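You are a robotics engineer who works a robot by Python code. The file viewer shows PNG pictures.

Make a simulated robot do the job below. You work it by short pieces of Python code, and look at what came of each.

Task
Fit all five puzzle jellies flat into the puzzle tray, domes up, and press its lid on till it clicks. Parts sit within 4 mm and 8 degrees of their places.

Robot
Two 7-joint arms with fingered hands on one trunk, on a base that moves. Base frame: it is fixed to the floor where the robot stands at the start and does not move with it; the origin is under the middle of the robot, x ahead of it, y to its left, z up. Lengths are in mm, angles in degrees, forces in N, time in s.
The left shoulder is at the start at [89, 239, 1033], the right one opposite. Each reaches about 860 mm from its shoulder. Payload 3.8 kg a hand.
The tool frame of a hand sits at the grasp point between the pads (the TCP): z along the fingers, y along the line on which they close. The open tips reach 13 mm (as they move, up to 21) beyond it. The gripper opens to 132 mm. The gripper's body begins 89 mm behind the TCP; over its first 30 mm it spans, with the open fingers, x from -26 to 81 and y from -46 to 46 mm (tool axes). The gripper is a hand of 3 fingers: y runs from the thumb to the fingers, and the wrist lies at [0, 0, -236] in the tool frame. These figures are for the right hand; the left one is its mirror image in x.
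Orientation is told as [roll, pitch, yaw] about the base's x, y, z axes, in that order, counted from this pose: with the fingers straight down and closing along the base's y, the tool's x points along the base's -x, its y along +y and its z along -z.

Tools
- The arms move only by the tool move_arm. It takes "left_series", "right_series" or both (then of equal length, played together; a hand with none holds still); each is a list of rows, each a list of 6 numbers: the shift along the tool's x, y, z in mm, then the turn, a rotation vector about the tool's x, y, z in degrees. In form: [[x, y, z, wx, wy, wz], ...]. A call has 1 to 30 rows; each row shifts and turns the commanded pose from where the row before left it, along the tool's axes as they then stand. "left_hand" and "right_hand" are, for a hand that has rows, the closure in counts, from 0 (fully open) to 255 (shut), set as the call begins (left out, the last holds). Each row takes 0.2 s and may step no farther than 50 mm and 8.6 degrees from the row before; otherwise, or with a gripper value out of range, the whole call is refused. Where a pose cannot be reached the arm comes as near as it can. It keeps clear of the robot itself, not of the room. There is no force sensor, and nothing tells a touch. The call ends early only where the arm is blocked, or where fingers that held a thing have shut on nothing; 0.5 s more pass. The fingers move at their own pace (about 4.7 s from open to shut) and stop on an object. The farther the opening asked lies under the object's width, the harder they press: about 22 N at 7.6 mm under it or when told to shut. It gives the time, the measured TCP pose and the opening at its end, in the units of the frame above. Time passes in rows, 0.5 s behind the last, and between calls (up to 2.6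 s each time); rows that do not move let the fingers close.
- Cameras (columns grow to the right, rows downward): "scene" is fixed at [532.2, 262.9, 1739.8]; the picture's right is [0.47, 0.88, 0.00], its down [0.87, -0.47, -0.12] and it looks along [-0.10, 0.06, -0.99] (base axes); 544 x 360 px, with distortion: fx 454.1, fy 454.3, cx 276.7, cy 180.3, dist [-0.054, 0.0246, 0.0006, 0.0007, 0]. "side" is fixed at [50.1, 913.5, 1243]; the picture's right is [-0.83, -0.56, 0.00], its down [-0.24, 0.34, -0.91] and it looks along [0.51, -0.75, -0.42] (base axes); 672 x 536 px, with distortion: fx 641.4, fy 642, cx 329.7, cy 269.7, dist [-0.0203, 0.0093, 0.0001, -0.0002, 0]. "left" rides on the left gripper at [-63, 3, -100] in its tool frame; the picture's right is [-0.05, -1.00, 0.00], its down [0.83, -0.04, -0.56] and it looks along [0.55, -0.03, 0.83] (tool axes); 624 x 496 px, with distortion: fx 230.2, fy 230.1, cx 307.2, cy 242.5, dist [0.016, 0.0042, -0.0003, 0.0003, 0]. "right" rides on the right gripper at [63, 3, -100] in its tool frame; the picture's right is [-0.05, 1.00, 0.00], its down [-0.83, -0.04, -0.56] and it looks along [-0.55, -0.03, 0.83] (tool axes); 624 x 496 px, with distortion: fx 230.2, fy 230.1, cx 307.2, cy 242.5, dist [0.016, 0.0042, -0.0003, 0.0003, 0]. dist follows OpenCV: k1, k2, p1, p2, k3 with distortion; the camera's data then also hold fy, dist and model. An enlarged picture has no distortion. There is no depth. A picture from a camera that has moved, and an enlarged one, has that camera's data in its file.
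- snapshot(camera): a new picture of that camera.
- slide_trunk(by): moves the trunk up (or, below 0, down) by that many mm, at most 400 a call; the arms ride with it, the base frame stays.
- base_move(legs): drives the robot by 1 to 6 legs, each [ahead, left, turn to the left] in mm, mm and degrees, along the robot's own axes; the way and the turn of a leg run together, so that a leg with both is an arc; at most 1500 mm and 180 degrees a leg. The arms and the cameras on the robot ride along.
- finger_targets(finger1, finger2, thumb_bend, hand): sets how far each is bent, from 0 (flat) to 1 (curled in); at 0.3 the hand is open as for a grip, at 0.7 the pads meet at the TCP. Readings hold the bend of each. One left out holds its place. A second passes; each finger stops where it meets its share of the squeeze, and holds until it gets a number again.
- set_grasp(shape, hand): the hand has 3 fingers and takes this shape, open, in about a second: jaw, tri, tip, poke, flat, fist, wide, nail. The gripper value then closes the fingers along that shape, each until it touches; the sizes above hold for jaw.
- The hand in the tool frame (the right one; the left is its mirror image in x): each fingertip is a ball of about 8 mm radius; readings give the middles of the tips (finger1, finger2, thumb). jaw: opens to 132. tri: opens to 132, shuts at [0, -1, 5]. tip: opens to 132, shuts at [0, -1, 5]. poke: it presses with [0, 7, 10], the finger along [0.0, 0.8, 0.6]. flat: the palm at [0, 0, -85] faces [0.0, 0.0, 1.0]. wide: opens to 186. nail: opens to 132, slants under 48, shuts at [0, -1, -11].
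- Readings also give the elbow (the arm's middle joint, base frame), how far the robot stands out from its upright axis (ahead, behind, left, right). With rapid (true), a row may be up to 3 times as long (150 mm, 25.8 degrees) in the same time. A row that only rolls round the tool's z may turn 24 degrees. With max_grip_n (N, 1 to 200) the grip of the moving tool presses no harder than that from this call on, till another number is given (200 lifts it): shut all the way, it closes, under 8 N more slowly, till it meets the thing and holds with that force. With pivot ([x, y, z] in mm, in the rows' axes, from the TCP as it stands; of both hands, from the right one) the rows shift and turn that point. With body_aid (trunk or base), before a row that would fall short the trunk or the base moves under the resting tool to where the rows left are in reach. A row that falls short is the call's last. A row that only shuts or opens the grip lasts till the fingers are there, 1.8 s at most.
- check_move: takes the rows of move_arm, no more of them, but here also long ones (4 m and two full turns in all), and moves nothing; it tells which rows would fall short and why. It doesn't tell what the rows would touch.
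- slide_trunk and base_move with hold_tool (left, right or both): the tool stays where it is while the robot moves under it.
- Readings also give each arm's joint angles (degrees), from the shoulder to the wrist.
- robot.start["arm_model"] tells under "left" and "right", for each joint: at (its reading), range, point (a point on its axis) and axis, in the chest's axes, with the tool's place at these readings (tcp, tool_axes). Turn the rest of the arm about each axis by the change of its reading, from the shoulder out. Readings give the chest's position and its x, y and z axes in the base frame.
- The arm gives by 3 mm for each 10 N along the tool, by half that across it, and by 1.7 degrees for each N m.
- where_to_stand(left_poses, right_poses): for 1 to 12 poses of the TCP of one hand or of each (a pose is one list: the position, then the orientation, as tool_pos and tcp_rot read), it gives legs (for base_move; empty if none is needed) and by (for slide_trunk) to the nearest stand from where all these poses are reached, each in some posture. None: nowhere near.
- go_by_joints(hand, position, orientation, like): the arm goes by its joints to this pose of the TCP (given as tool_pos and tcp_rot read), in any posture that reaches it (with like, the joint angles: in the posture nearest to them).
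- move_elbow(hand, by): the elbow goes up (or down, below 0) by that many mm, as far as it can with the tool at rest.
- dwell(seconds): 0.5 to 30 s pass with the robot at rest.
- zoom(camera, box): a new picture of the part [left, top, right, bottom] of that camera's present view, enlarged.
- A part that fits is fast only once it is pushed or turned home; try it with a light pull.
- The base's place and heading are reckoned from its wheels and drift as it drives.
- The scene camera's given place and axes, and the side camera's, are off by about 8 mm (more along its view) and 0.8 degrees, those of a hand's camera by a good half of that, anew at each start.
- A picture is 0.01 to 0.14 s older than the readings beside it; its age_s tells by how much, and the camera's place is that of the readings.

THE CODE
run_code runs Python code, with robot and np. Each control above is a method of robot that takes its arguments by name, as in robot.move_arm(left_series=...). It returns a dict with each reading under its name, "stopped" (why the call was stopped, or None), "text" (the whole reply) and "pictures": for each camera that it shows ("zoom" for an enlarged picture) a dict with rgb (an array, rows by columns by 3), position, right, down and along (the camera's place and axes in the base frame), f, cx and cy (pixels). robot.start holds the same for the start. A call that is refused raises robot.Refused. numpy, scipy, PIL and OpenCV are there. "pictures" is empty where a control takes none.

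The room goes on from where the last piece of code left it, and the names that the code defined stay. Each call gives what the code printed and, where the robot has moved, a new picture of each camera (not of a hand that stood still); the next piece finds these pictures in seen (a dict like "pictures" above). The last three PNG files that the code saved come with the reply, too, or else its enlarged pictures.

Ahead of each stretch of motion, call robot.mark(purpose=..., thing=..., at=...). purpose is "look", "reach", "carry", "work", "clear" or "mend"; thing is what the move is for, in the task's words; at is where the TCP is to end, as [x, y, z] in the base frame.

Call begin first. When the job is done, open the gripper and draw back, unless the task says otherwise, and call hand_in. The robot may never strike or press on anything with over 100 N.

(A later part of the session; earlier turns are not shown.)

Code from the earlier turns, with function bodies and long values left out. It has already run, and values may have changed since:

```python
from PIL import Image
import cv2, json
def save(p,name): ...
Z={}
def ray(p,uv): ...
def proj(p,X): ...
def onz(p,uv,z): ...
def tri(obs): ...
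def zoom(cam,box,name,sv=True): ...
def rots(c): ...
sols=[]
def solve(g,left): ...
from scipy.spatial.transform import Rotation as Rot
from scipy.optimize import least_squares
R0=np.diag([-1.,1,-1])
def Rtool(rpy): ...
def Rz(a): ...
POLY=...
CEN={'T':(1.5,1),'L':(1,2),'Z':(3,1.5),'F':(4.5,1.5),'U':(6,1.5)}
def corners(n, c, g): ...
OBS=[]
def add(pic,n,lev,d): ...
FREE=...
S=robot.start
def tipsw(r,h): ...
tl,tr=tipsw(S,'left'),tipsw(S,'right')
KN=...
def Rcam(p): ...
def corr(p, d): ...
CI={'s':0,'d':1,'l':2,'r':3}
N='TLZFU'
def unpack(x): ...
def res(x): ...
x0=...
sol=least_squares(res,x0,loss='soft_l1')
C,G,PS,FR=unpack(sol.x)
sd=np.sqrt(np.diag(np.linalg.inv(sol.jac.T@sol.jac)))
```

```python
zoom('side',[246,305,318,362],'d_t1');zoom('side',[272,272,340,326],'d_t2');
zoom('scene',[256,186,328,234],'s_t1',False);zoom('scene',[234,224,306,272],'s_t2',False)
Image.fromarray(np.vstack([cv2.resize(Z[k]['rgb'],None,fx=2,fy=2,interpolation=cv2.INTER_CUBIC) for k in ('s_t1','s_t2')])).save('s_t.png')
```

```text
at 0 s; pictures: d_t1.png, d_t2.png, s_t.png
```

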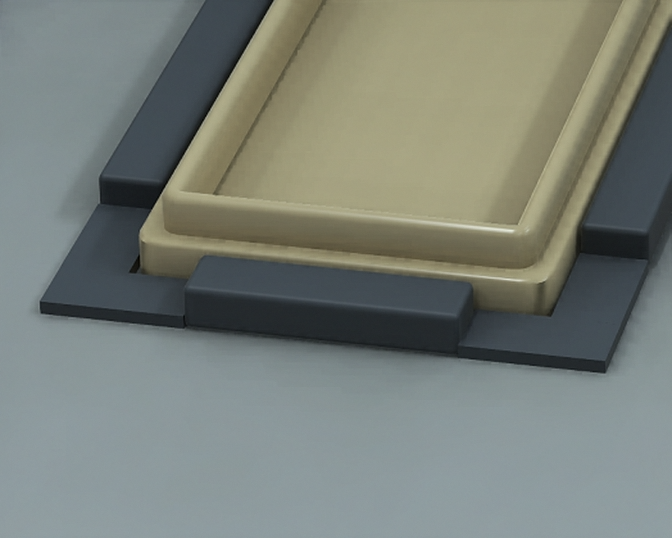

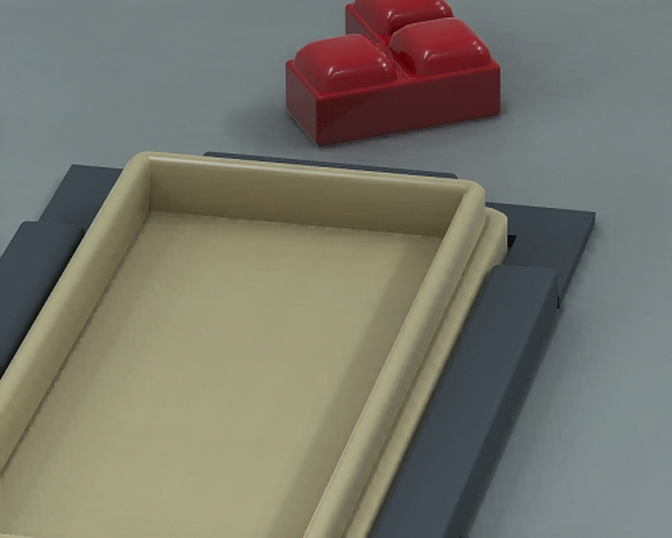

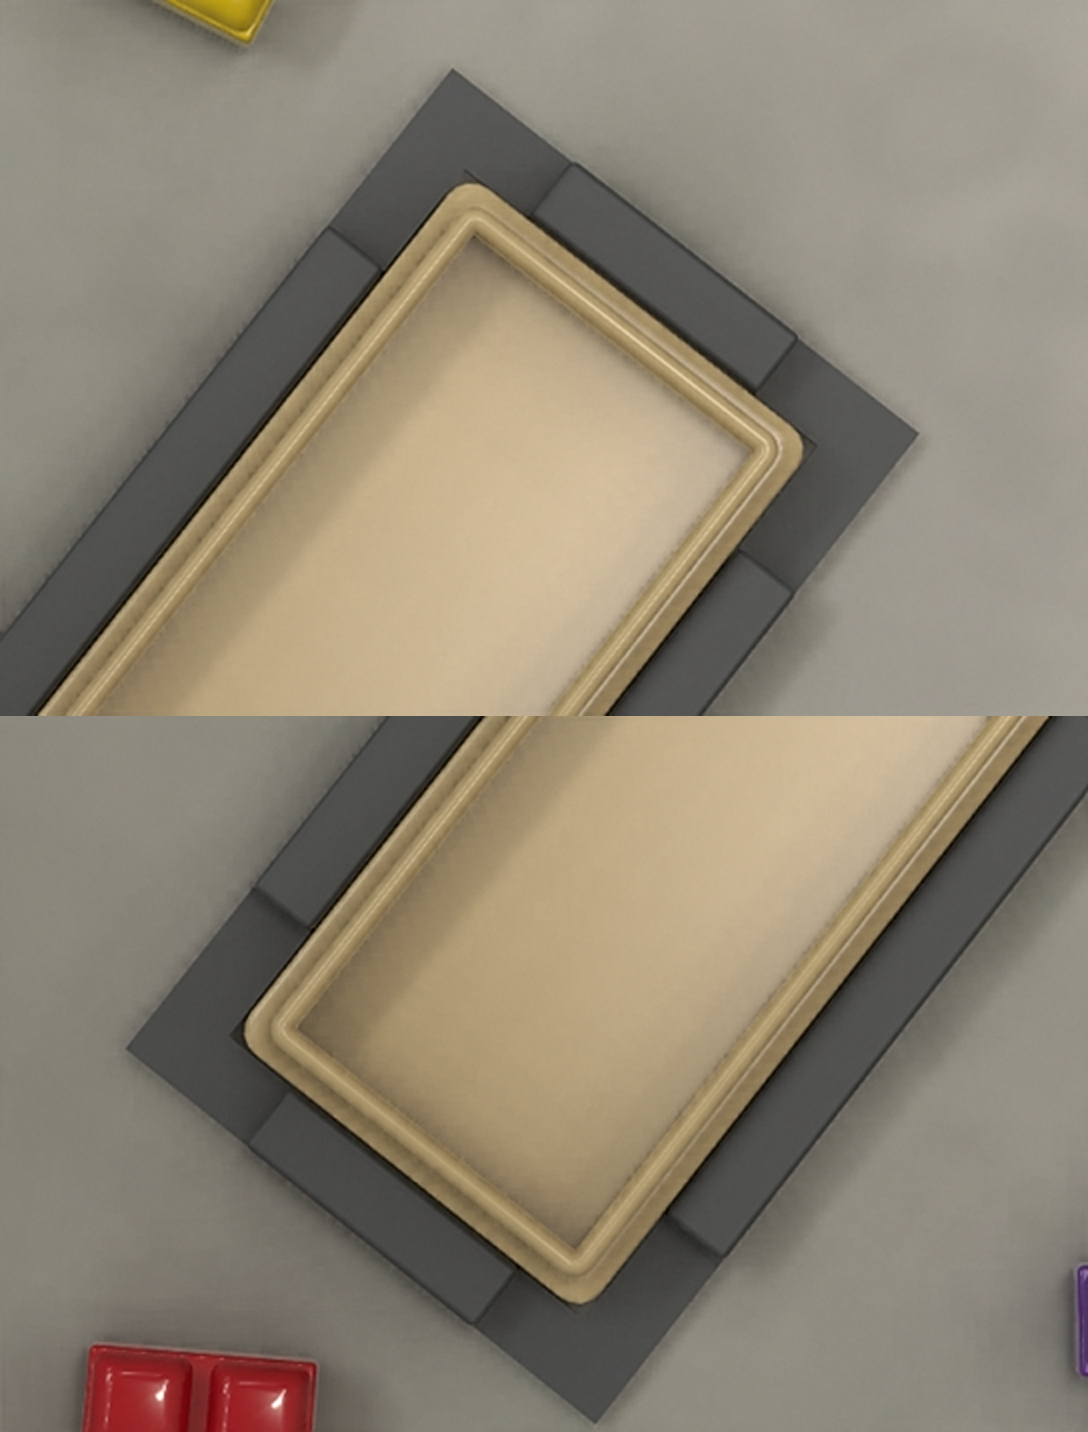

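```python
def cam(n): return corr(Z[n],C[CI[n[0]]])
fc=np.mean([FR[k] for k in 'ABCD'],0);ax=(FR['A']+FR['B']-FR['C']-FR['D']);tha=np.degrees(np.arctan2(ax[1],ax[0]));print(fc,tha,np.linalg.norm(ax)/2,np.linalg.norm(FR['A']-FR['B']))
def loc(X): return Rz(tha).T@(X-[fc[0],fc[1],G[0]])
h=lambda u,v:((u+.5)/2-.5,(v+.5)/2-.5)
print('floor C',loc(tri([(cam('s_t2'),h(573,1250-716)),(cam('d_t2'),(151,210))])[0]))
print('rimtop C',loc(tri([(cam('s_t2'),h(574,1266-716)),(cam('d_t2'),(146,154))])[0]))
print('rimtop D',loc(tri([(cam('s_t2'),h(281,1028-716)),(cam('d_t2'),(474,183))])[0]))
print('rimtop A',loc(tri([(cam('s_t1'),h(476,217)),(cam('d_t1'),(526,229))])[0]))
print('rimtop B',loc(tri([(cam('s_t1'),h(769,447)),(cam('d_t1'),(174,194))])[0]))
for n,uv in [('s_t1',h(477,235)),('s_t1',h(753,445)),('s_t2',h(573,1250-716)),('s_t2',h(296,1028-716))]: print('inner',loc(onz(cam(n),uv,G[0]+8)))
for n,uv in [('s_t1',h(453,68)),('s_t1',h(919,433)),('s_t2',h(595,1423-716)),('s_t2',h(127,1048-716))]: print('frame',loc(onz(cam(n),uv,G[0]+1.7)))
def draw(p,lines,name,sc=2,cols=None):
    im=cv2.resize(np.ascontiguousarray(p['rgb']),None,fx=sc,fy=sc,interpolation=cv2.INTER_CUBIC)
    pal=[(255,0,0),(0,255,0),(0,128,255),(255,0,255),(0,255,255),(255,255,255),(255,128,0)]
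    for i,L in enumerate(lines):
        uv=((proj(p,L)+.5)*sc-.5)*16
        cv2.polylines(im,[np.round(np.clip(uv,-1e6,1e6)).astype(np.int32)],True,pal[(cols[i] if cols else i)%7],1,cv2.LINE_AA,4)
    if name: Image.fromarray(im).save(name)
    return im
def rect(a,b,z,c=None,th=None):
    c=[fc[0],fc[1],G[0]] if c is None else c; th=tha if th is None else th
    return np.array([[a,b,z],[-a,b,z],[-a,-b,z],[a,-b,z]])@Rz(th).T+c
L=[rect(56.5,24.5,2.5),rect(58,26,11.5),rect(62,30,6),rect(72.8,41,1.7)]
draw(cam('d_t1'),L,'o1.png');draw(cam('d_t2'),L,'o2.png')
lc=np.mean([FR[k] for k in ('l0','l1','l2','l3')],0);a=FR['l2']+FR['l3']-FR['l0']-FR['l1'];lth=np.degrees(np.arctan2(a[1],a[0]));print(lc,lth)
draw(cam('d2'),[rect(62,30,0,lc,lth),rect(62,30,G[0]-lc[2],lc,lth)],'o3.png');
```

```text
[534.39 286.22 803.94] 113.03457838062212 145.58984683795416 82.23541144625953
floor C [-56.25 -24.07   4.07]
rimtop C [-57.53 -25.11  12.78]
rimtop D [-57.17  25.72  13.1 ]
rimtop A [57.67 26.07 12.58]
rimtop B [ 57.85 -25.09  12.6 ]
inner [56.27 24.2   8.  ]
inner [ 57.09 -23.38   8.  ]
inner [-56.1  -23.94   8.  ]
inner [-56.13  24.32   8.  ]
frame [73.   41.36  1.7 ]
frame [ 73.16 -40.54   1.7 ]
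frame [-72.75 -40.95   1.7 ]
frame [-72.92  40.99   1.7 ]
[420.4  444.81 814.49] 25.180327590692187
at 0 s; pictures: o1.png, o2.png, o3.png
```

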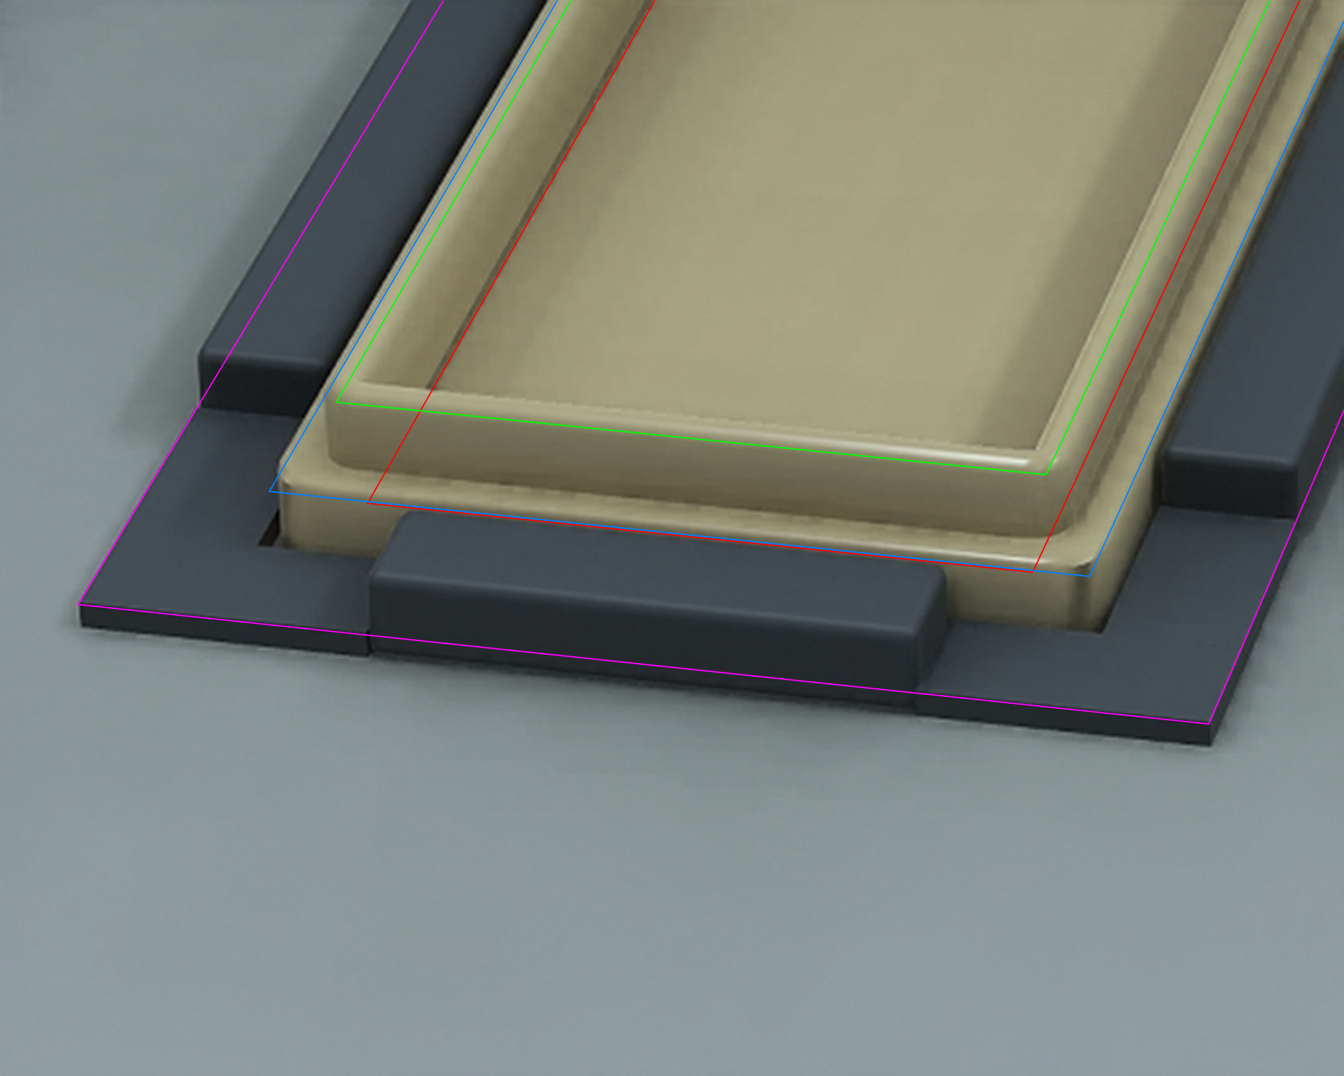

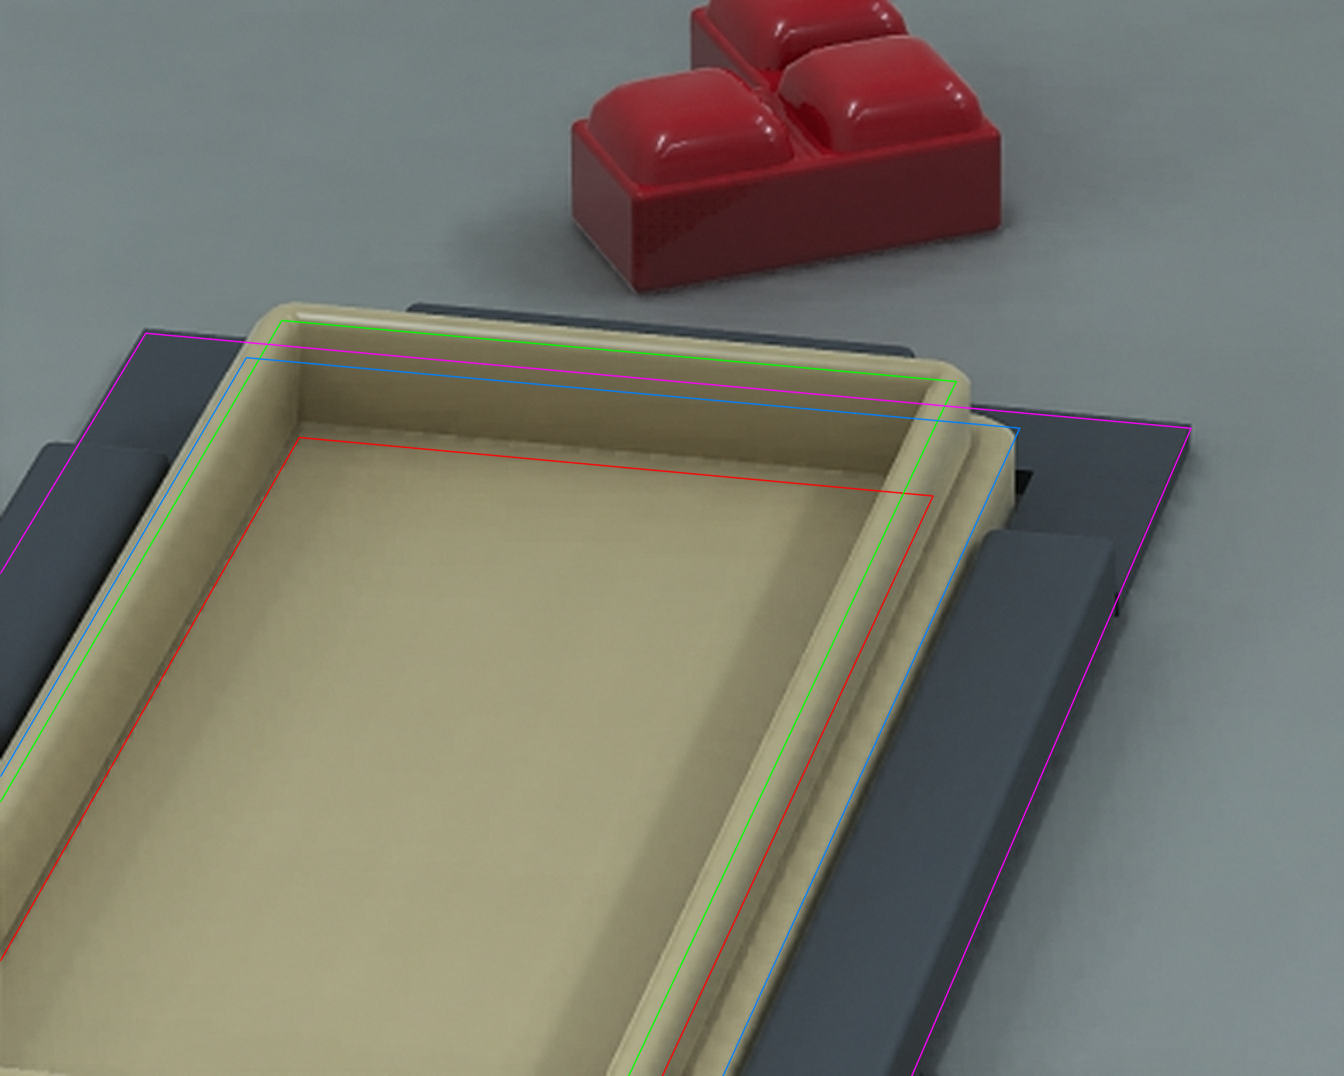

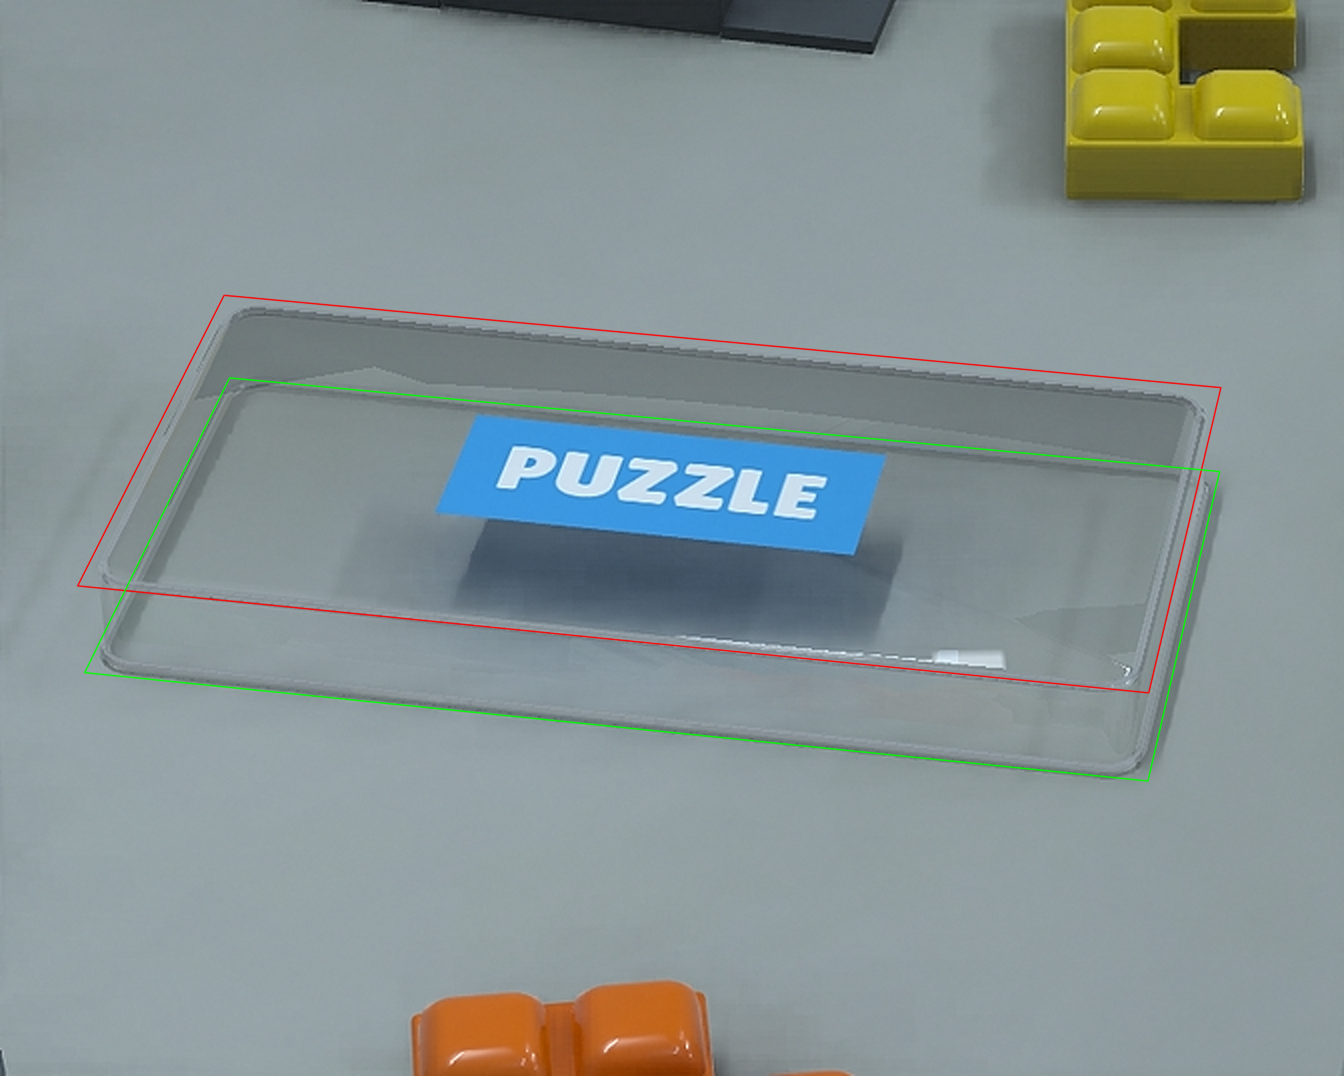

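```python
sc=corr(S['pictures']['scene'],C[0]);sd_=corr(S['pictures']['side'],C[1])
for n,uv in dict(c1=(179,253),c2=(308,356),c3=(493,110),c4=(372,15),gstar=(401,118),white=(362,172),ystar=(420,152),pink=(357,207),ball=(383,223)).items(): print(n,onz(sc,uv,803 if n[0]=='c' else 812))
print('post',tri([(sc,(381,100)),(sd_,(203,452))]),'tower',tri([(sc,(475,101)),(sd_,(0,407))]))
CMD={'p':np.array([321.,342.2,1030.2]),'R':Rtool([0,0,0])}
def rows_from(poses,start=None):
    p,R=(CMD['p'],CMD['R']) if start is None else start;rows=[]
    for q,Q in poses:
        rows.append([float(v) for v in np.r_[R.T@(q-p),Rot.from_matrix(R.T@Q).as_rotvec(degrees=True)]]);p,R=q,Q
    return rows
def curve(p1,R1,ctrl=(),n=None,start=None,vmax=36,wmax=7.5,rwin=(0,1)):
    p0,Ra=(CMD['p'],CMD['R']) if start is None else start
    pts=np.array([p0,*ctrl,p1],float);t=np.linspace(0,1,400)[:,None]
    from math import comb
    k=len(pts)-1;B=sum(comb(k,i)*t**i*(1-t)**(k-i)*pts[i] for i in range(k+1))
    s=np.r_[0,np.cumsum(np.linalg.norm(np.diff(B,axis=0),axis=1))]+np.arange(400)*1e-9
    rv=Rot.from_matrix(Ra.T@R1).as_rotvec()
    def ease(u,a=0.3):
        v=1/(1-a)
        return np.where(u<a,v*u*u/(2*a),np.where(u>1-a,1-v*(1-u)**2/(2*a),v*(u-a/2)))
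    m=n or 1
    while True:
        u=ease(np.arange(1,m+1)/m);w=np.clip((u-rwin[0])/(rwin[1]-rwin[0]),0,1)
        ps=[(np.array([np.interp(a*s[-1],s,B[:,j]) for j in range(3)]),Ra@Rot.from_rotvec(rv*b).as_matrix()) for a,b in zip(u,w)]
        r=np.array(rows_from(ps,(p0,Ra)))
        if np.linalg.norm(r[:,:3],axis=1).max()<=vmax and np.linalg.norm(r[:,3:],axis=1).max()<=wmax: return ps
        m+=1
LOG=[]
def play(ps,**kw):
    r=robot.move_arm(left_series=rows_from(ps),**kw)
    CMD['p'],CMD['R']=ps[-1][0].copy(),ps[-1][1].copy()
    LOG.append((dict(CMD),r))
    print('rows',len(ps),'stopped',r['stopped'],'t',r['t']);print(' cmd',CMD['p'],Rot.from_matrix(CMD['R']@R0).as_euler('xyz',degrees=True))
    for k in ('left_tool_pos','left_tcp_rot','left_opening','left_bend','left_fingertips','left_joint angles','chest position'): print(' ',k,r[k])
    if r['stopped']: print(r['text'])
    return r
plan=[((463,553,823),-15),((518,325,833),-67),((579,185,823),57),((512,320,833),23),((360,526,823),41),((531,293,833),23),((630,320,823),62),((538,277,833),113),((426,324,823),34),((550,250,833),-67),((420,445,823),25),((534,286,830),113)]
r=robot.check_move(left_series=rows_from([(np.array(p,float),Rtool([0,0,y])) for p,y in plan]));print(r['text'])
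```

```text
c1 [475.7   83.06 803.  ]
c2 [780.91 215.94 803.  ]
c3 [528.69 814.04 803.  ]
c4 [217.44 691.71 803.  ]
gstar [449.87 624.59 812.  ]
white [510.15 493.96 812.  ]
ystar [531.85 622.56 812.  ]
pink [568.17 448.62 812.  ]
ball [622.31 479.28 812.  ]
post (array([401.  , 596.63, 842.11]), [0.8, 0.8]) tower (array([498.26, 719.22, 927.32]), [1.7, 1.7])
every row is in reach
left fingertips at the last pose, as now bent (base frame): [[461.0, 268.0, 825.0], [471.0, 246.0, 825.0], [603.0, 315.0, 826.0]]
at 0 s; pictures: scene, side
```

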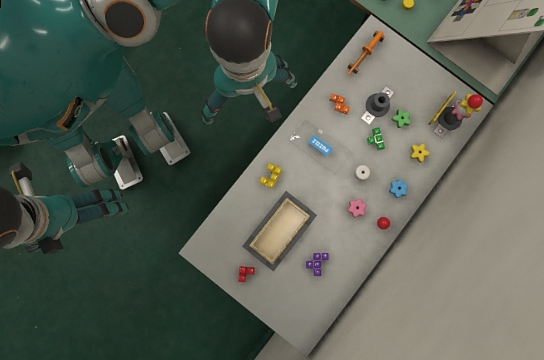

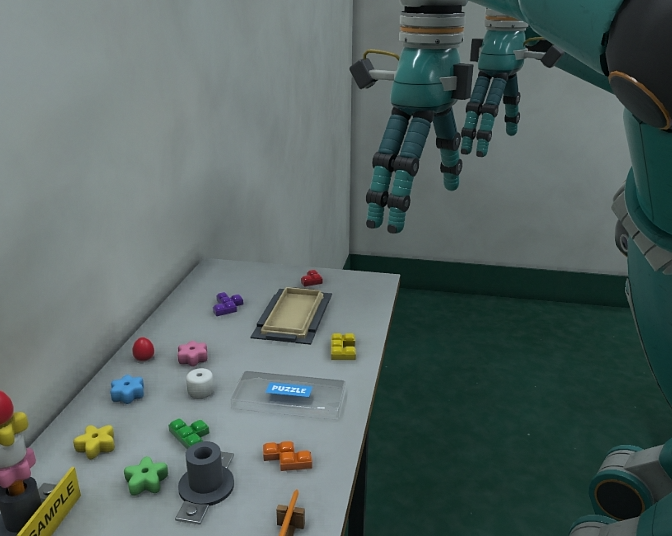

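```python
tgt=np.array([463.2,553.5,852.])
robot.mark(purpose='reach',thing='green puzzle jelly',at=[463,553,823])
ps=curve(tgt,Rtool([0,0,-15]),ctrl=[tgt+[0,0,110]],vmax=34)
r=play(ps,left_hand=170)
LP={}
def zat(camn,X,w,name,sv=True,pic=None):
    p=pic or robot.snapshot(camera=camn)['pictures'][camn]
    q=corr(p,C[CI[name[0]]]);u,v=proj(q,X)[0];H,W=p['rgb'].shape[:2];hh=w*H/W
    u=np.clip(u,w/2,W-w/2);v=np.clip(v,hh/2,H-hh/2)
    return zoom(camn,[u-w/2,v-hh/2,u+w/2,v+hh/2],name,sv)
zat('side',[463,553,835],112,'d_a1');zat('left',[463,553,828],170,'l_a1');
```

```text
rows 14 stopped None t 3.3
 cmd [463.2 553.5 852. ] [  0.   0. -15.]
  left_tool_pos [463.7, 553.4, 851.6]
  left_tcp_rot [0.0, 0.2, -14.9]
  left_opening 43.2
  left_bend [0.57, 0.57, 0.57]
  left_fingertips [[-11.8, 30.4, 4.8], [11.7, 29.7, 4.9], [0.6, -30.7, 3.8]]
  left_joint angles [61.5, 106.2, -36.6, 86.0, -75.6, 85.3, -101.0]
  chest position [47.6, -0.0, 1041.5]
at 3 s; pictures: scene, left, side, d_a1.png, l_a1.png
```

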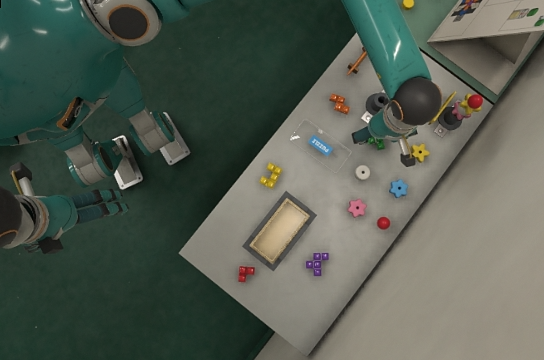

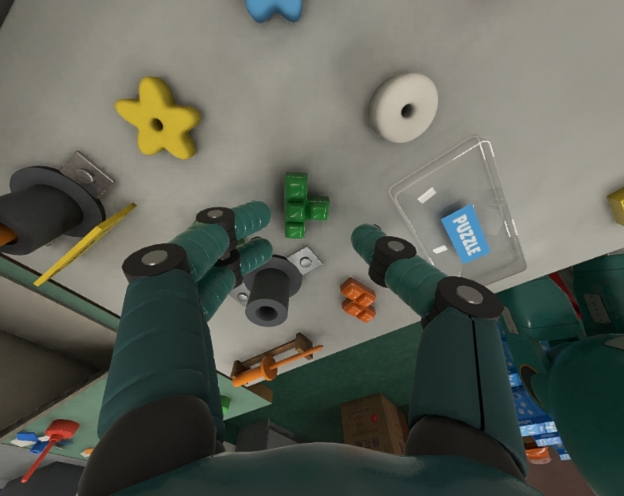

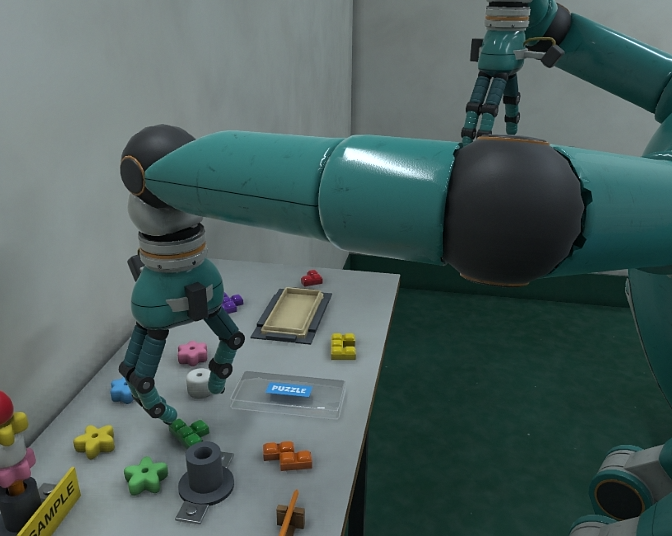

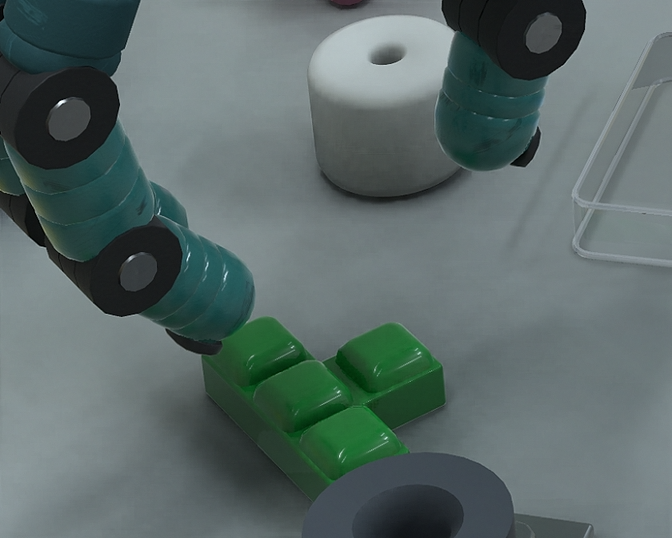

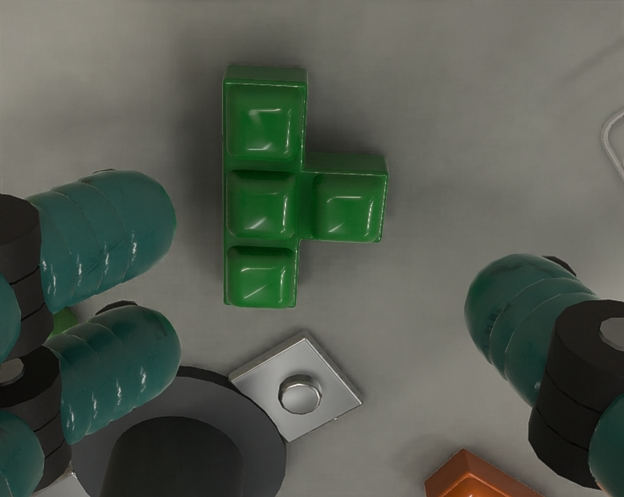

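```python
from scipy.ndimage import map_coordinates, gaussian_filter1d
CELLS={n:[k for k,v in sols[0].items() if v==n] for n in N}
def inpoly(xy,pl):
    x,y=xy[...,0],xy[...,1];ins=np.zeros(x.shape,bool)
    for i in range(len(pl)):
        a,b=pl[i-1],pl[i]
        if abs(a[1]-b[1])>1e-6: ins^=((a[1]>y)!=(b[1]>y))&(x<a[0]+(y-a[1])*(b[0]-a[0])/(b[1]-a[1]))
    return ins
GE=dict(c=16.,g=.55,h=8.9)
def inside(n,X):
    c,g,h=GE['c'],GE['g'],GE['h']
    ins=inpoly(X[...,:2],corners(n,c,g))&(X[...,2]>0)&(X[...,2]<h)
    for a,b in CELLS[n]:
        d=np.abs(X-[(a+.5-CEN[n][0])*c,-(b+.5-CEN[n][1])*c,h])-[3.3,3.3,.6]
        ins|=np.linalg.norm(np.maximum(d,0),axis=-1)<3.7
    return ins
def edge_pt(n,i,t,lev,c,g,h):
    pl=corners(n,c,g);i=np.asarray(i);t=np.asarray(t)[:,None]
    return np.c_[pl[i]*(1-t)+pl[(i+1)%len(pl)]*t,np.asarray(lev)*h]
def sil(n,o):
    # silhouette samples for camera origin o in piece frame
    c,g,h=GE['c'],GE['g'],GE['h'];pl=corners(n,c,g);out=[]
    for i in range(len(pl)):
        a,b=pl[i],pl[(i+1)%len(pl)];L=np.linalg.norm(b-a);e=np.r_[(b-a)/L,0];nr=np.array([-e[1],e[0],0])
        for lev in (0,1):
            t=np.arange(1.5,L-1.4,1.0)/L;X=edge_pt(n,[i]*len(t),t,[lev]*len(t),c,g,h)
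            v=X-o;v/=np.linalg.norm(v,axis=1)[:,None];m=np.cross(v,e);m/=np.linalg.norm(m,axis=1)[:,None];m*=np.sign(m@(nr+[0,0,2*lev-1]))[:,None]
            ok=~inside(n,(X+.25*m)[:,None]+v[:,None]*np.arange(-45,45,.3)[None,:,None]).any(1)
            out+=[(i,tt,lev,e,mm) for tt,mm,k in zip(t,m,ok) if k]
    return out
def search(img,uv,nv,k,mode):
    s=np.arange(-k-4,k+4.01,.25);tv=np.c_[-nv[:,1],nv[:,0]];prof=0
    for w in (-1.5,0,1.5):
        q=uv[:,None]+nv[:,None]*s[None,:,None]+w*tv[:,None]
        prof=prof+np.stack([map_coordinates(img[...,ch].astype(float),[q[...,1],q[...,0]],order=1,mode='nearest') for ch in range(3)],-1)/3
    f=prof
    if mode=='chroma': f=300*(prof+4)/(prof+4).sum(-1,keepdims=True)
    if mode=='log': f=60*np.log(prof+15)
    gr=np.linalg.norm(gaussian_filter1d(f,4,axis=1,order=1),axis=-1)*4;gr[:,np.abs(s)>k]=0
    j=gr.argmax(1);I=np.arange(len(j));H,W=img.shape[:2]
    ok=(np.abs(s[j])<k-.2)&(uv[:,0]>4)&(uv[:,0]<W-5)&(uv[:,1]>4)&(uv[:,1]<H-5)
    return uv+nv*s[j][:,None],gr[I,j],ok,prof[I,np.maximum(j-12,0)],prof[I,np.minimum(j+12,len(s)-1)]
def hue_ok(n,c):
    r,g,b=(c+2).T
    return {'T':(g>1.25*r)&(g>1.25*b),'L':(r>1.7*g)&(r>1.6*b)&(g<1.45*b+4),'Z':(r>1.45*g)&(r>2*b),'F':(b>1.35*g)&(r>1.05*g),'U':(g>1.8*b)&(r>1.8*b)&(r<1.4*g)}[n]
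def teal(c):
    r,g,b=(c+2).T;return (g>1.3*r)&(b>1.25*r)
def normals(q,X,e,m):
    uv=proj(q,X);t=proj(q,X+e*.1)-uv;t/=np.linalg.norm(t,axis=1)[:,None];nv=np.c_[-t[:,1],t[:,0]];nv*=np.sign(((proj(q,X+m*.1)-uv)*nv).sum(1))[:,None];return uv,nv
def piece_meas(q,n,R,p,kmm,mode='log'):
    s=sil(n,R.T@(q['position']-p));i,t,lev,e,m=[np.array(a) for a in zip(*s)]
    X=edge_pt(n,i,t,lev,GE['c'],GE['g'],GE['h'])@R.T+p;uv,nv=normals(q,X,e@R.T,m@R.T)
    scl=q['f']/((p-q['position'])@q['along'])
    w,gr,ok,ci,co=search(q['rgb'],uv,nv,max(kmm*scl,2.5),mode)
    ok&=(gr>2.5)&~teal(co)&~teal(ci)&hue_ok(n,ci)&~hue_ok(n,co)
    return dict(i=i[ok],t=t[ok],lev=lev[ok],uv=w[ok],nv=nv[ok],scl=scl,n=n,tot=len(ok))
def piece_res(q,M,R,p,ge=None):
    if len(M['i'])==0: return np.zeros(0)
    X=edge_pt(M['n'],M['i'],M['t'],M['lev'],*(ge if ge is not None else (GE['c'],GE['g'],GE['h'])))@R.T+p
    return ((proj(q,X)-M['uv'])*M['nv']).sum(1)/M['scl']
def fit_piece(qs,n,R,p,sig=(5,5,.01,.01,.01,5),ks=(3,1.5,.7,.5)):
    x=np.zeros(6);pose=lambda x:(Rot.from_rotvec(x[3:],degrees=True).as_matrix()@R,p+x[:3])
    for k in ks:
        Ms=[piece_meas(q,n,*pose(x),k,'chroma' if k>1 else 'log') for q in qs]
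        so=least_squares(lambda x:np.r_[np.concatenate([piece_res(q,M,*pose(x)) for q,M in zip(qs,Ms)])/(.3*k),x/sig],x,loss='soft_l1');x=so.x
    rr=[piece_res(q,M,*pose(x)) for q,M in zip(qs,Ms)]
    return *pose(x),Ms,[(len(a),M['tot'],round(float(np.sqrt(np.mean(a**2))),2)) for a,M in zip(rr,Ms)]
def wire(n,R,p):
    pl=corners(n,GE['c'],GE['g']);return [np.c_[pl,np.full(len(pl),z)]@R.T+p for z in (0,GE['h'])]
def dots(im,Ms,sc=2,col=(255,255,0)):
    for M in Ms:
        for u in M['uv']: cv2.circle(im,tuple(np.round(((u+.5)*sc-.5)*16).astype(int).tolist()),24,col,-1,cv2.LINE_AA,4)
    return im
def pp(n): return Rz(PS[n][2]),np.r_[PS[n][:2],G[0]]
zat('left',[360,526,808],104,'l_a1z',False);zat('left',[420,445,814],120,'l_a1lid')
PICS={'T':['s_gre','d_gre','l_a1'],'L':['s_red','d_red','r_red'],'Z':['s_ora','d_ora','l_ora','l_a1z'],'F':['s_pur','d_pur'],'U':['s_yel','d_yel','l_yel','r_yel']}
EM=[];ims=[]
for n,l in PICS.items():
    for pic in l:
        q=cam(pic);R,p,Ms,info=fit_piece([q],n,*pp(n),sig=(5,5,3,.01,.01,5),ks=(6,3,1.5,.7,.5) if 'a1' in pic else (1.5,.7,.5));print(n,pic,p,info);EM.append((pic,Ms[0]))
        if pic in('l_a1','l_a1z','d_pur','s_gre'): ims.append(cv2.resize(dots(draw(q,wire(n,R,p),None),Ms),(700,540)))
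Image.fromarray(np.vstack([np.hstack(ims[:2]),np.hstack(ims[2:])])).save('o1.png')
```

```text
T s_gre [460.33 562.34 774.23] [(93, 135, 0.27)]
T d_gre [463.09 553.28 802.35] [(4, 82, 0.0)]
T l_a1 [462.34 554.87 800.32] [(127, 140, 0.13)]
L s_red [580.24 182.94 785.76] [(108, 108, 0.15)]
L d_red [590.63 169.73 793.12] [(14, 47, 0.13)]
L r_red [584.96 189.21 795.5 ] [(58, 86, 0.17)]
Z s_ora [359.64 526.75 799.68] [(120, 148, 0.18)]
Z d_ora [363.42 522.59 798.27] [(100, 112, 0.11)]
Z l_ora [359.38 531.48 793.42] [(82, 120, 0.13)]
Z l_a1z [356.4  527.28 799.29] [(65, 65, 0.16)]
F s_pur [632.   321.12 789.35] [(153, 164, 0.21)]
F d_pur [636.25 314.53 797.95] [(33, 72, 0.09)]
U s_yel [423.68 325.46 786.18] [(153, 167, 0.15)]
U d_yel [430.35 318.19 797.35] [(127, 156, 0.08)]
U l_yel [426.46 324.49 800.07] [(165, 191, 0.14)]
U r_yel [427.89 329.17 797.69] [(78, 96, 0.17)]
at 3 s; pictures: l_a1lid.png, o1.png
```

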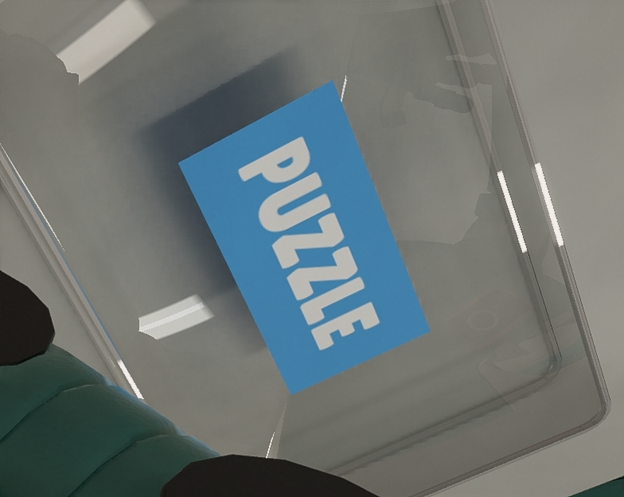

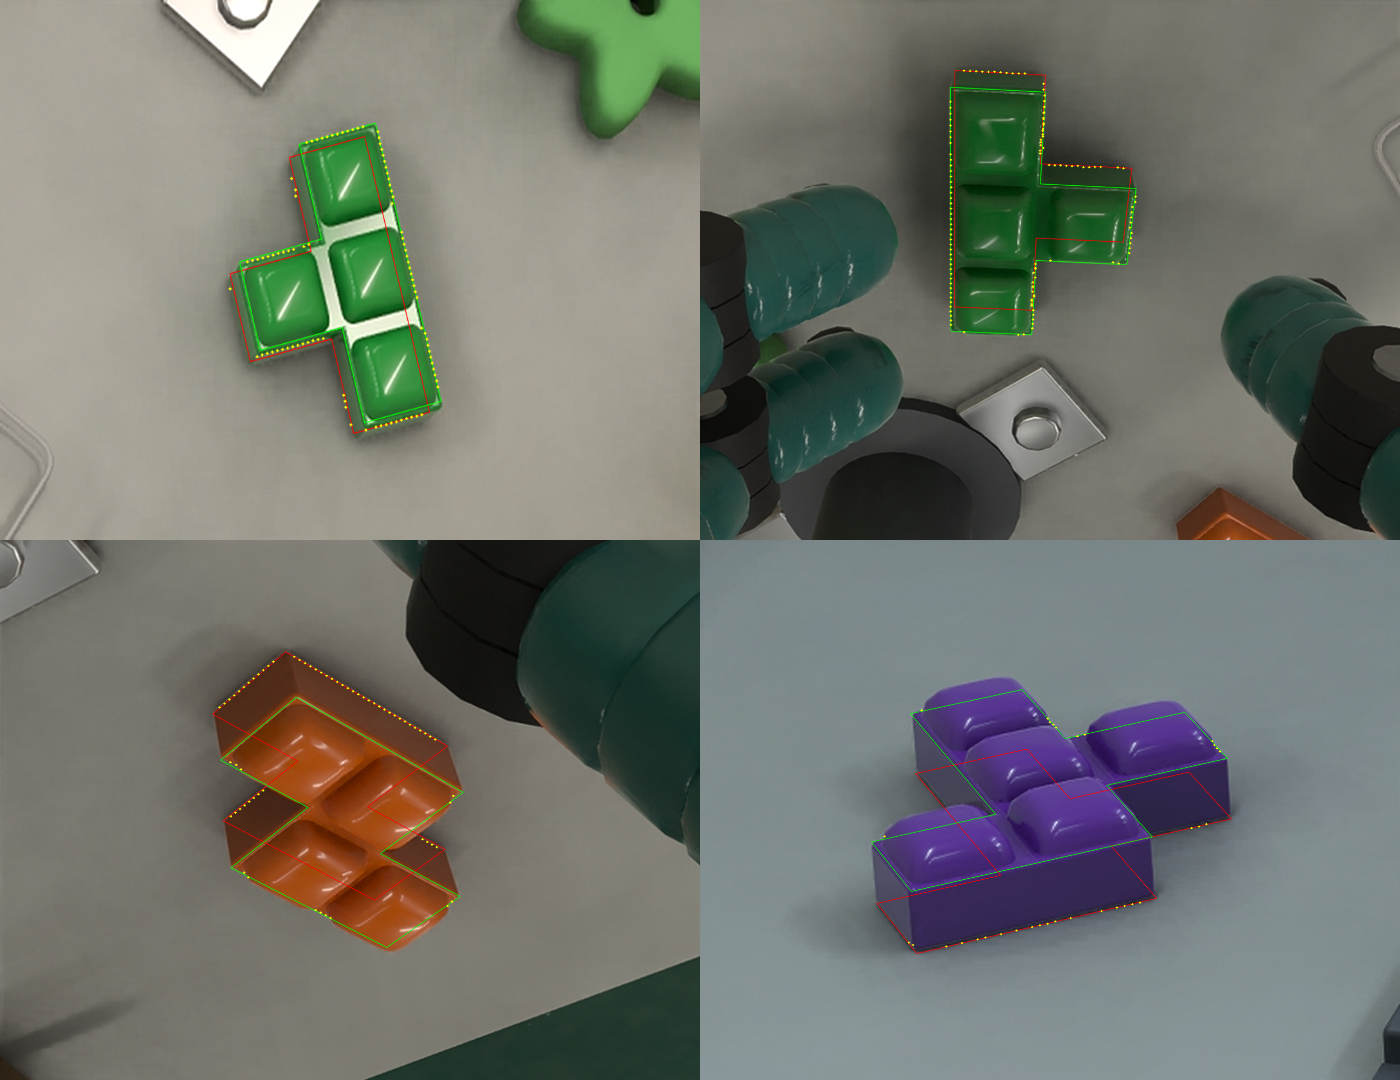

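```python
GE['g']=.7
def ball_meas(q,X,r,axis,ks=(4,2,1,.6)):
    X=np.array(X,float);X0=X.copy()
    for k in ks:
        v=X-q['position'];D=np.linalg.norm(v);v/=D;a=np.cross(v,[.3,.5,.8]);a/=np.linalg.norm(a);b=np.cross(v,a)
        an=np.radians(np.arange(0,360,5));m=np.cos(an)[:,None]*a+np.sin(an)[:,None]*b;m=m[m@axis>0.02]
        Pn=X+r*(m*np.sqrt(1-r*r/D/D)-v*r/D);uv,nv=normals(q,Pn,np.cross(v,m),m);scl=q['f']/((X-q['position'])@q['along'])
        w,gr,ok,ci,co=search(q['rgb'],uv,nv,max(k*scl,2.5),'chroma' if k>1 else 'log')
        ok&=teal(ci)&~teal(co)&(gr>2)&(co.sum(1)>170)
        d=np.array([ray(q,u)[1] for u in w[ok]])
        f=lambda X:np.r_[(np.linalg.norm(np.cross(d,X-q['position']),axis=1)-r)/.15,(X-X0)/3]
        X=least_squares(f,X,loss='soft_l1').x
    return dict(uv=w[ok],X=X,rms=np.sqrt(np.mean(f(X)[:-3]**2))*.15)
# nominal camera mount in the tool frame
Rm=Rcam(dict(right=[-.0535,-.9986,0],down=[.831,-.0445,-.5545],along=[.5538,-.0297,.8321]));pm=np.array([-63,3.4,-99.6])
def toolof(p):
    R=Rcam(p)@Rm.T;return R,np.array(p['position'])-R@pm
for p in (S['pictures']['left'],Z['l_a1']):
    R,t=toolof(p);print(t,Rot.from_matrix(R@R0).as_euler('xyz',degrees=True))
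TIP=lambda op:np.array([[-12,op/2+8,4.9],[12,op/2+8,4.9],[0,-op/2-8.7,4.1]]);RAD=[8,8,8.7];AX=np.array([[0,-.7,.7],[0,-.7,.7],[0,.7,.7]])
BM=[];ims=[]
for pic in ('l_a1','d_a1'):
    q=cam(pic);Ms=[]
    for i in range(3):
        if pic[0]=='d' and i==0: continue
        M=ball_meas(q,CMD['p']+CMD['R']@TIP(44)[i],RAD[i],CMD['R']@AX[i]);print(pic,i,CMD['R'].T@(M['X']-CMD['p']),len(M['uv']),M['rms']);Ms.append(M);BM.append((pic,1,i,44,M['uv']))
    ims.append(cv2.resize(dots(draw(q,[],None),Ms),(800,640)))
Image.fromarray(np.hstack(ims)).save('o1.png')
```

```text
[ 320.57  343.04 1029.85] [-0.07 -0.04 -0.05]
[463.23 554.69 851.44] [ -0.     0.31 -14.94]
l_a1 0 [-11.1   29.1    9.29] 26 0.10332362349437064
l_a1 1 [10.58 28.54  5.45] 21 0.09413861745664454
l_a1 2 [ -1.57 -32.22   4.04] 9 0.06477195743985277
d_a1 1 [11.   28.2   2.22] 20 0.08655943538263025
d_a1 2 [  0.33 -31.74   0.61] 30 0.1272070453030435
at 3 s; pictures: o1.png
```

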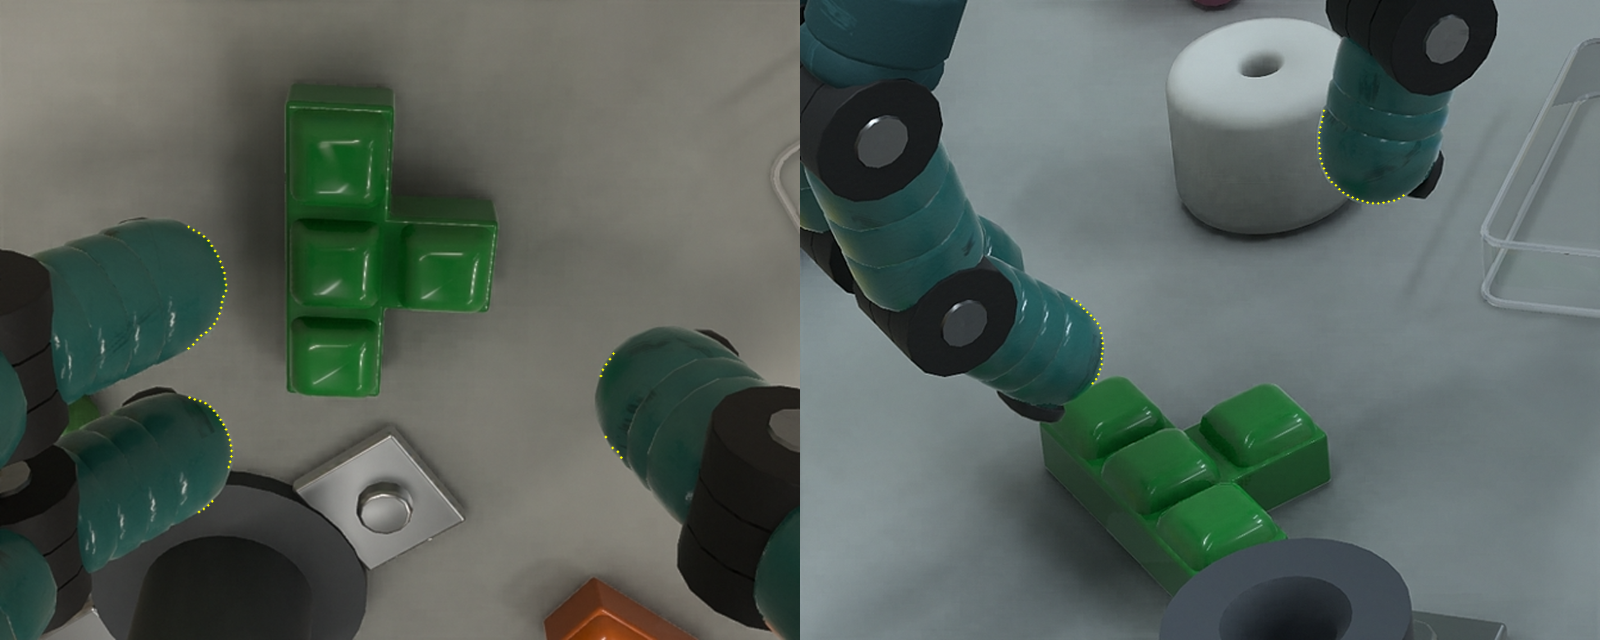

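```python
def avgpose(cmd,r):
    Rr=Rtool(r['left_tcp_rot']);R=Rot.from_matrix([cmd['R'],Rr]).mean().as_matrix();return R,(cmd['p']+np.array(r['left_tool_pos']))/2
SHOT=[(Rtool([0,0,-.03]),np.array([321.,342.0,1030.2])),avgpose(*LOG[-1])]
SH={'l_yel':0,'l_ora':0,'l1':0,'l_a1':1,'l_a1z':1,'l_a1lid':1}
def handcam(p,R,t,d):
    q=dict(p);q['position']=t+R@pm;q['right'],q['down'],q['along']=(R@Rm).T;return corr(q,d)
for k,uv in {'l0':(292,394),'l1':(430,330),'l2':(334,80),'l3':(178,162)}.items(): FREE[k].append(('l_a1lid',uv))
EM=[(a,b) for a,b in EM if a[0]=='l']
NF=43+3*len(FREE)
def res2(x,parts=False):
    C,(z0,c,g,h),ps,fr=unpack(x[:NF]);ds=x[NF:].reshape(-1,6);cache={}
    sh=[(Rot.from_rotvec(d[3:],degrees=True).as_matrix()@R,t+d[:3]) for (R,t),d in zip(SHOT,ds)]
    def cam(n):
        if n not in cache: cache[n]=handcam(Z[n],*sh[SH[n]],C[2]) if n[0]=='l' else corr(Z[n],C[CI[n[0]]])
        return cache[n]
    def e(pic,X,uv,s):
        q=cam(pic);dist=(X-q['position'])@q['along'];return (proj(q,X)[0]-uv)*dist/q['f']/s
    o={k:[] for k in ('obs','free','kn','pri','edge','ball','shot')};cs={n:corners(n,c,g) for n in N}
    for pic,n,k,lev,uv in OBS:
        l=cs[n][POLY[n].index(k)];X=Rz(ps[n][2])@[l[0],l[1],0]+[ps[n][0],ps[n][1],z0+lev*h];o['obs']+=list(e(pic,X,uv,0.25))
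    for k,ob in FREE.items():
        for pic,uv in ob: o['free']+=list(e(pic,fr[k],uv,0.3))
    for pic,X,uv in KN: o['kn']+=list(e(pic,X,uv,1.5))
    for i,s in enumerate([(5,5,10,.5,.5,.5)]*2+[(3,3,5,.3,.3,.3)]*2): o['pri']+=list(C[i]/s)
    o['pri']+=[(c-16)/.05]
    for pic,M in EM:
        n=M['n'];o['edge']+=list(piece_res(cam(pic),M,Rz(ps[n][2]),np.r_[ps[n][:2],z0],(c,g,h))/.4)
    for pic,k,i,op,uv in BM:
        q=cam(pic);X=sh[k][1]+sh[k][0]@TIP(op)[i];d=np.c_[(uv-[q['cx'],q['cy']])/q['f'],np.ones(len(uv))]@Rcam(q).T;d/=np.linalg.norm(d,axis=1)[:,None]
        o['ball']+=list((np.linalg.norm(np.cross(d,X-q['position']),axis=1)-RAD[i])/.7)
    o['shot']=list((ds/[.45,.45,.45,.12,.12,.12]).ravel())
    return o if parts else np.concatenate(list(o.values()))
def BA(x):
    global C,G,PS,FR,XS
    x=np.r_[x,np.zeros(NF+6*len(SHOT)-len(x))]
    so=least_squares(res2,x,loss='soft_l1',max_nfev=30);XS=so.x;C,G,PS,FR=unpack(so.x[:NF]);sd=np.sqrt(np.diag(np.linalg.inv(so.jac.T@so.jac)))
    print({k:round(float(np.sqrt(np.mean(np.square(v)))),2) for k,v in res2(so.x,True).items()});print(C,sd[12:18]);print(G,sd[24:31]);print(PS);print(FR);print(so.x[NF:].reshape(-1,6))
BA(sol.x)
```

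```text
{'obs': 0.82, 'free': 1.09, 'kn': 0.73, 'pri': 0.89, 'edge': 0.35, 'ball': 0.24, 'shot': 0.46}
[[ 9.66  4.75 -5.65  0.61  0.46  0.16]
 [ 5.13  5.37 -6.77 -0.23 -0.04 -0.05]
 [-2.25 -1.77 -6.1   0.05 -0.08  0.03]
 [-6.58 -0.36  0.97 -0.37 -0.09 -0.21]] [0.33 0.34 0.36 0.13 0.13 0.11]
[800.98  16.     0.66   8.59] [0.48 0.03 0.03 0.09 0.45 0.45 0.18]
{'T': array([461.87, 556.76, -14.99]), 'L': array([579.52, 186.77, -33.13]), 'Z': array([358.23, 529.33, 131.25]), 'F': array([ 630.58,  322.59, -117.68]), 'U': array([425.04, 326.52,  34.12])}
{'A': array([467.11, 339.58, 802.66]), 'B': array([543.37, 371.38, 802.11]), 'C': array([600.68, 237.3 , 802.72]), 'D': array([524.85, 204.78, 802.47]), 'l0': array([392.05, 445.56, 812.96]), 'l1': array([400.48, 427.83, 813.2 ]), 'l2': array([445.69, 448.92, 813.15]), 'l3': array([437.64, 466.79, 812.94])}
[[ 0.28 -0.57  0.13 -0.01 -0.04  0.  ]
 [ 0.1   0.11  0.19 -0.    0.02 -0.01]]
at 3 s; pictures: none, as the robot has not moved
```

```python
GE.update(g=.66,h=8.7)
def hold(n=1): return [(CMD['p'].copy(),CMD['R'].copy()) for _ in range(n)]
def cnt(op): return int(round(255*(1-op/132)))
robot.mark(purpose='reach',thing='green puzzle jelly',at=[461.8,556.7,815.6])
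r=play(curve(np.array([461.7,556.7,815.6]),CMD['R'],ctrl=[[461.7,556.7,840]],vmax=12))
zat('side',[463,556,812],100,'d_a2')
r=play(hold(2),left_hand=255,max_grip_n=6)
zat('side',[463,556,812],100,'d_a3');zat('left',[462,556,808],150,'l_a3');
```

```text
rows 5 stopped None t 4.6
 cmd [461.7 556.7 815.6] [  0.   0. -15.]
  left_tool_pos [460.7, 555.8, 816.6]
  left_tcp_rot [0.0, 0.3, -14.8]
  left_opening 43.2
  left_bend [0.57, 0.57, 0.57]
  left_fingertips [[-11.8, 30.4, 4.8], [11.7, 29.7, 4.9], [0.6, -30.7, 3.8]]
  left_joint angles [58.1, 105.2, -38.4, 86.5, -76.1, 79.9, -101.2]
  chest position [47.7, -0.0, 1041.5]
rows 2 stopped None t 6.1
 cmd [461.7 556.7 815.6] [  0.   0. -15.]
  left_tool_pos [460.7, 555.9, 816.9]
  left_tcp_rot [0.0, 0.2, -14.8]
  left_opening 27.5
  left_bend [0.62, 0.62, 0.62]
  left_fingertips [[-12.0, 21.5, 5.1], [12.8, 21.9, 5.5], [-0.8, -22.1, 4.1]]
  left_joint angles [58.1, 105.2, -38.4, 86.5, -76.1, 79.9, -101.2]
  chest position [47.7, -0.0, 1041.5]
at 6 s; pictures: scene, left, side, d_a2.png, d_a3.png, l_a3.png
```

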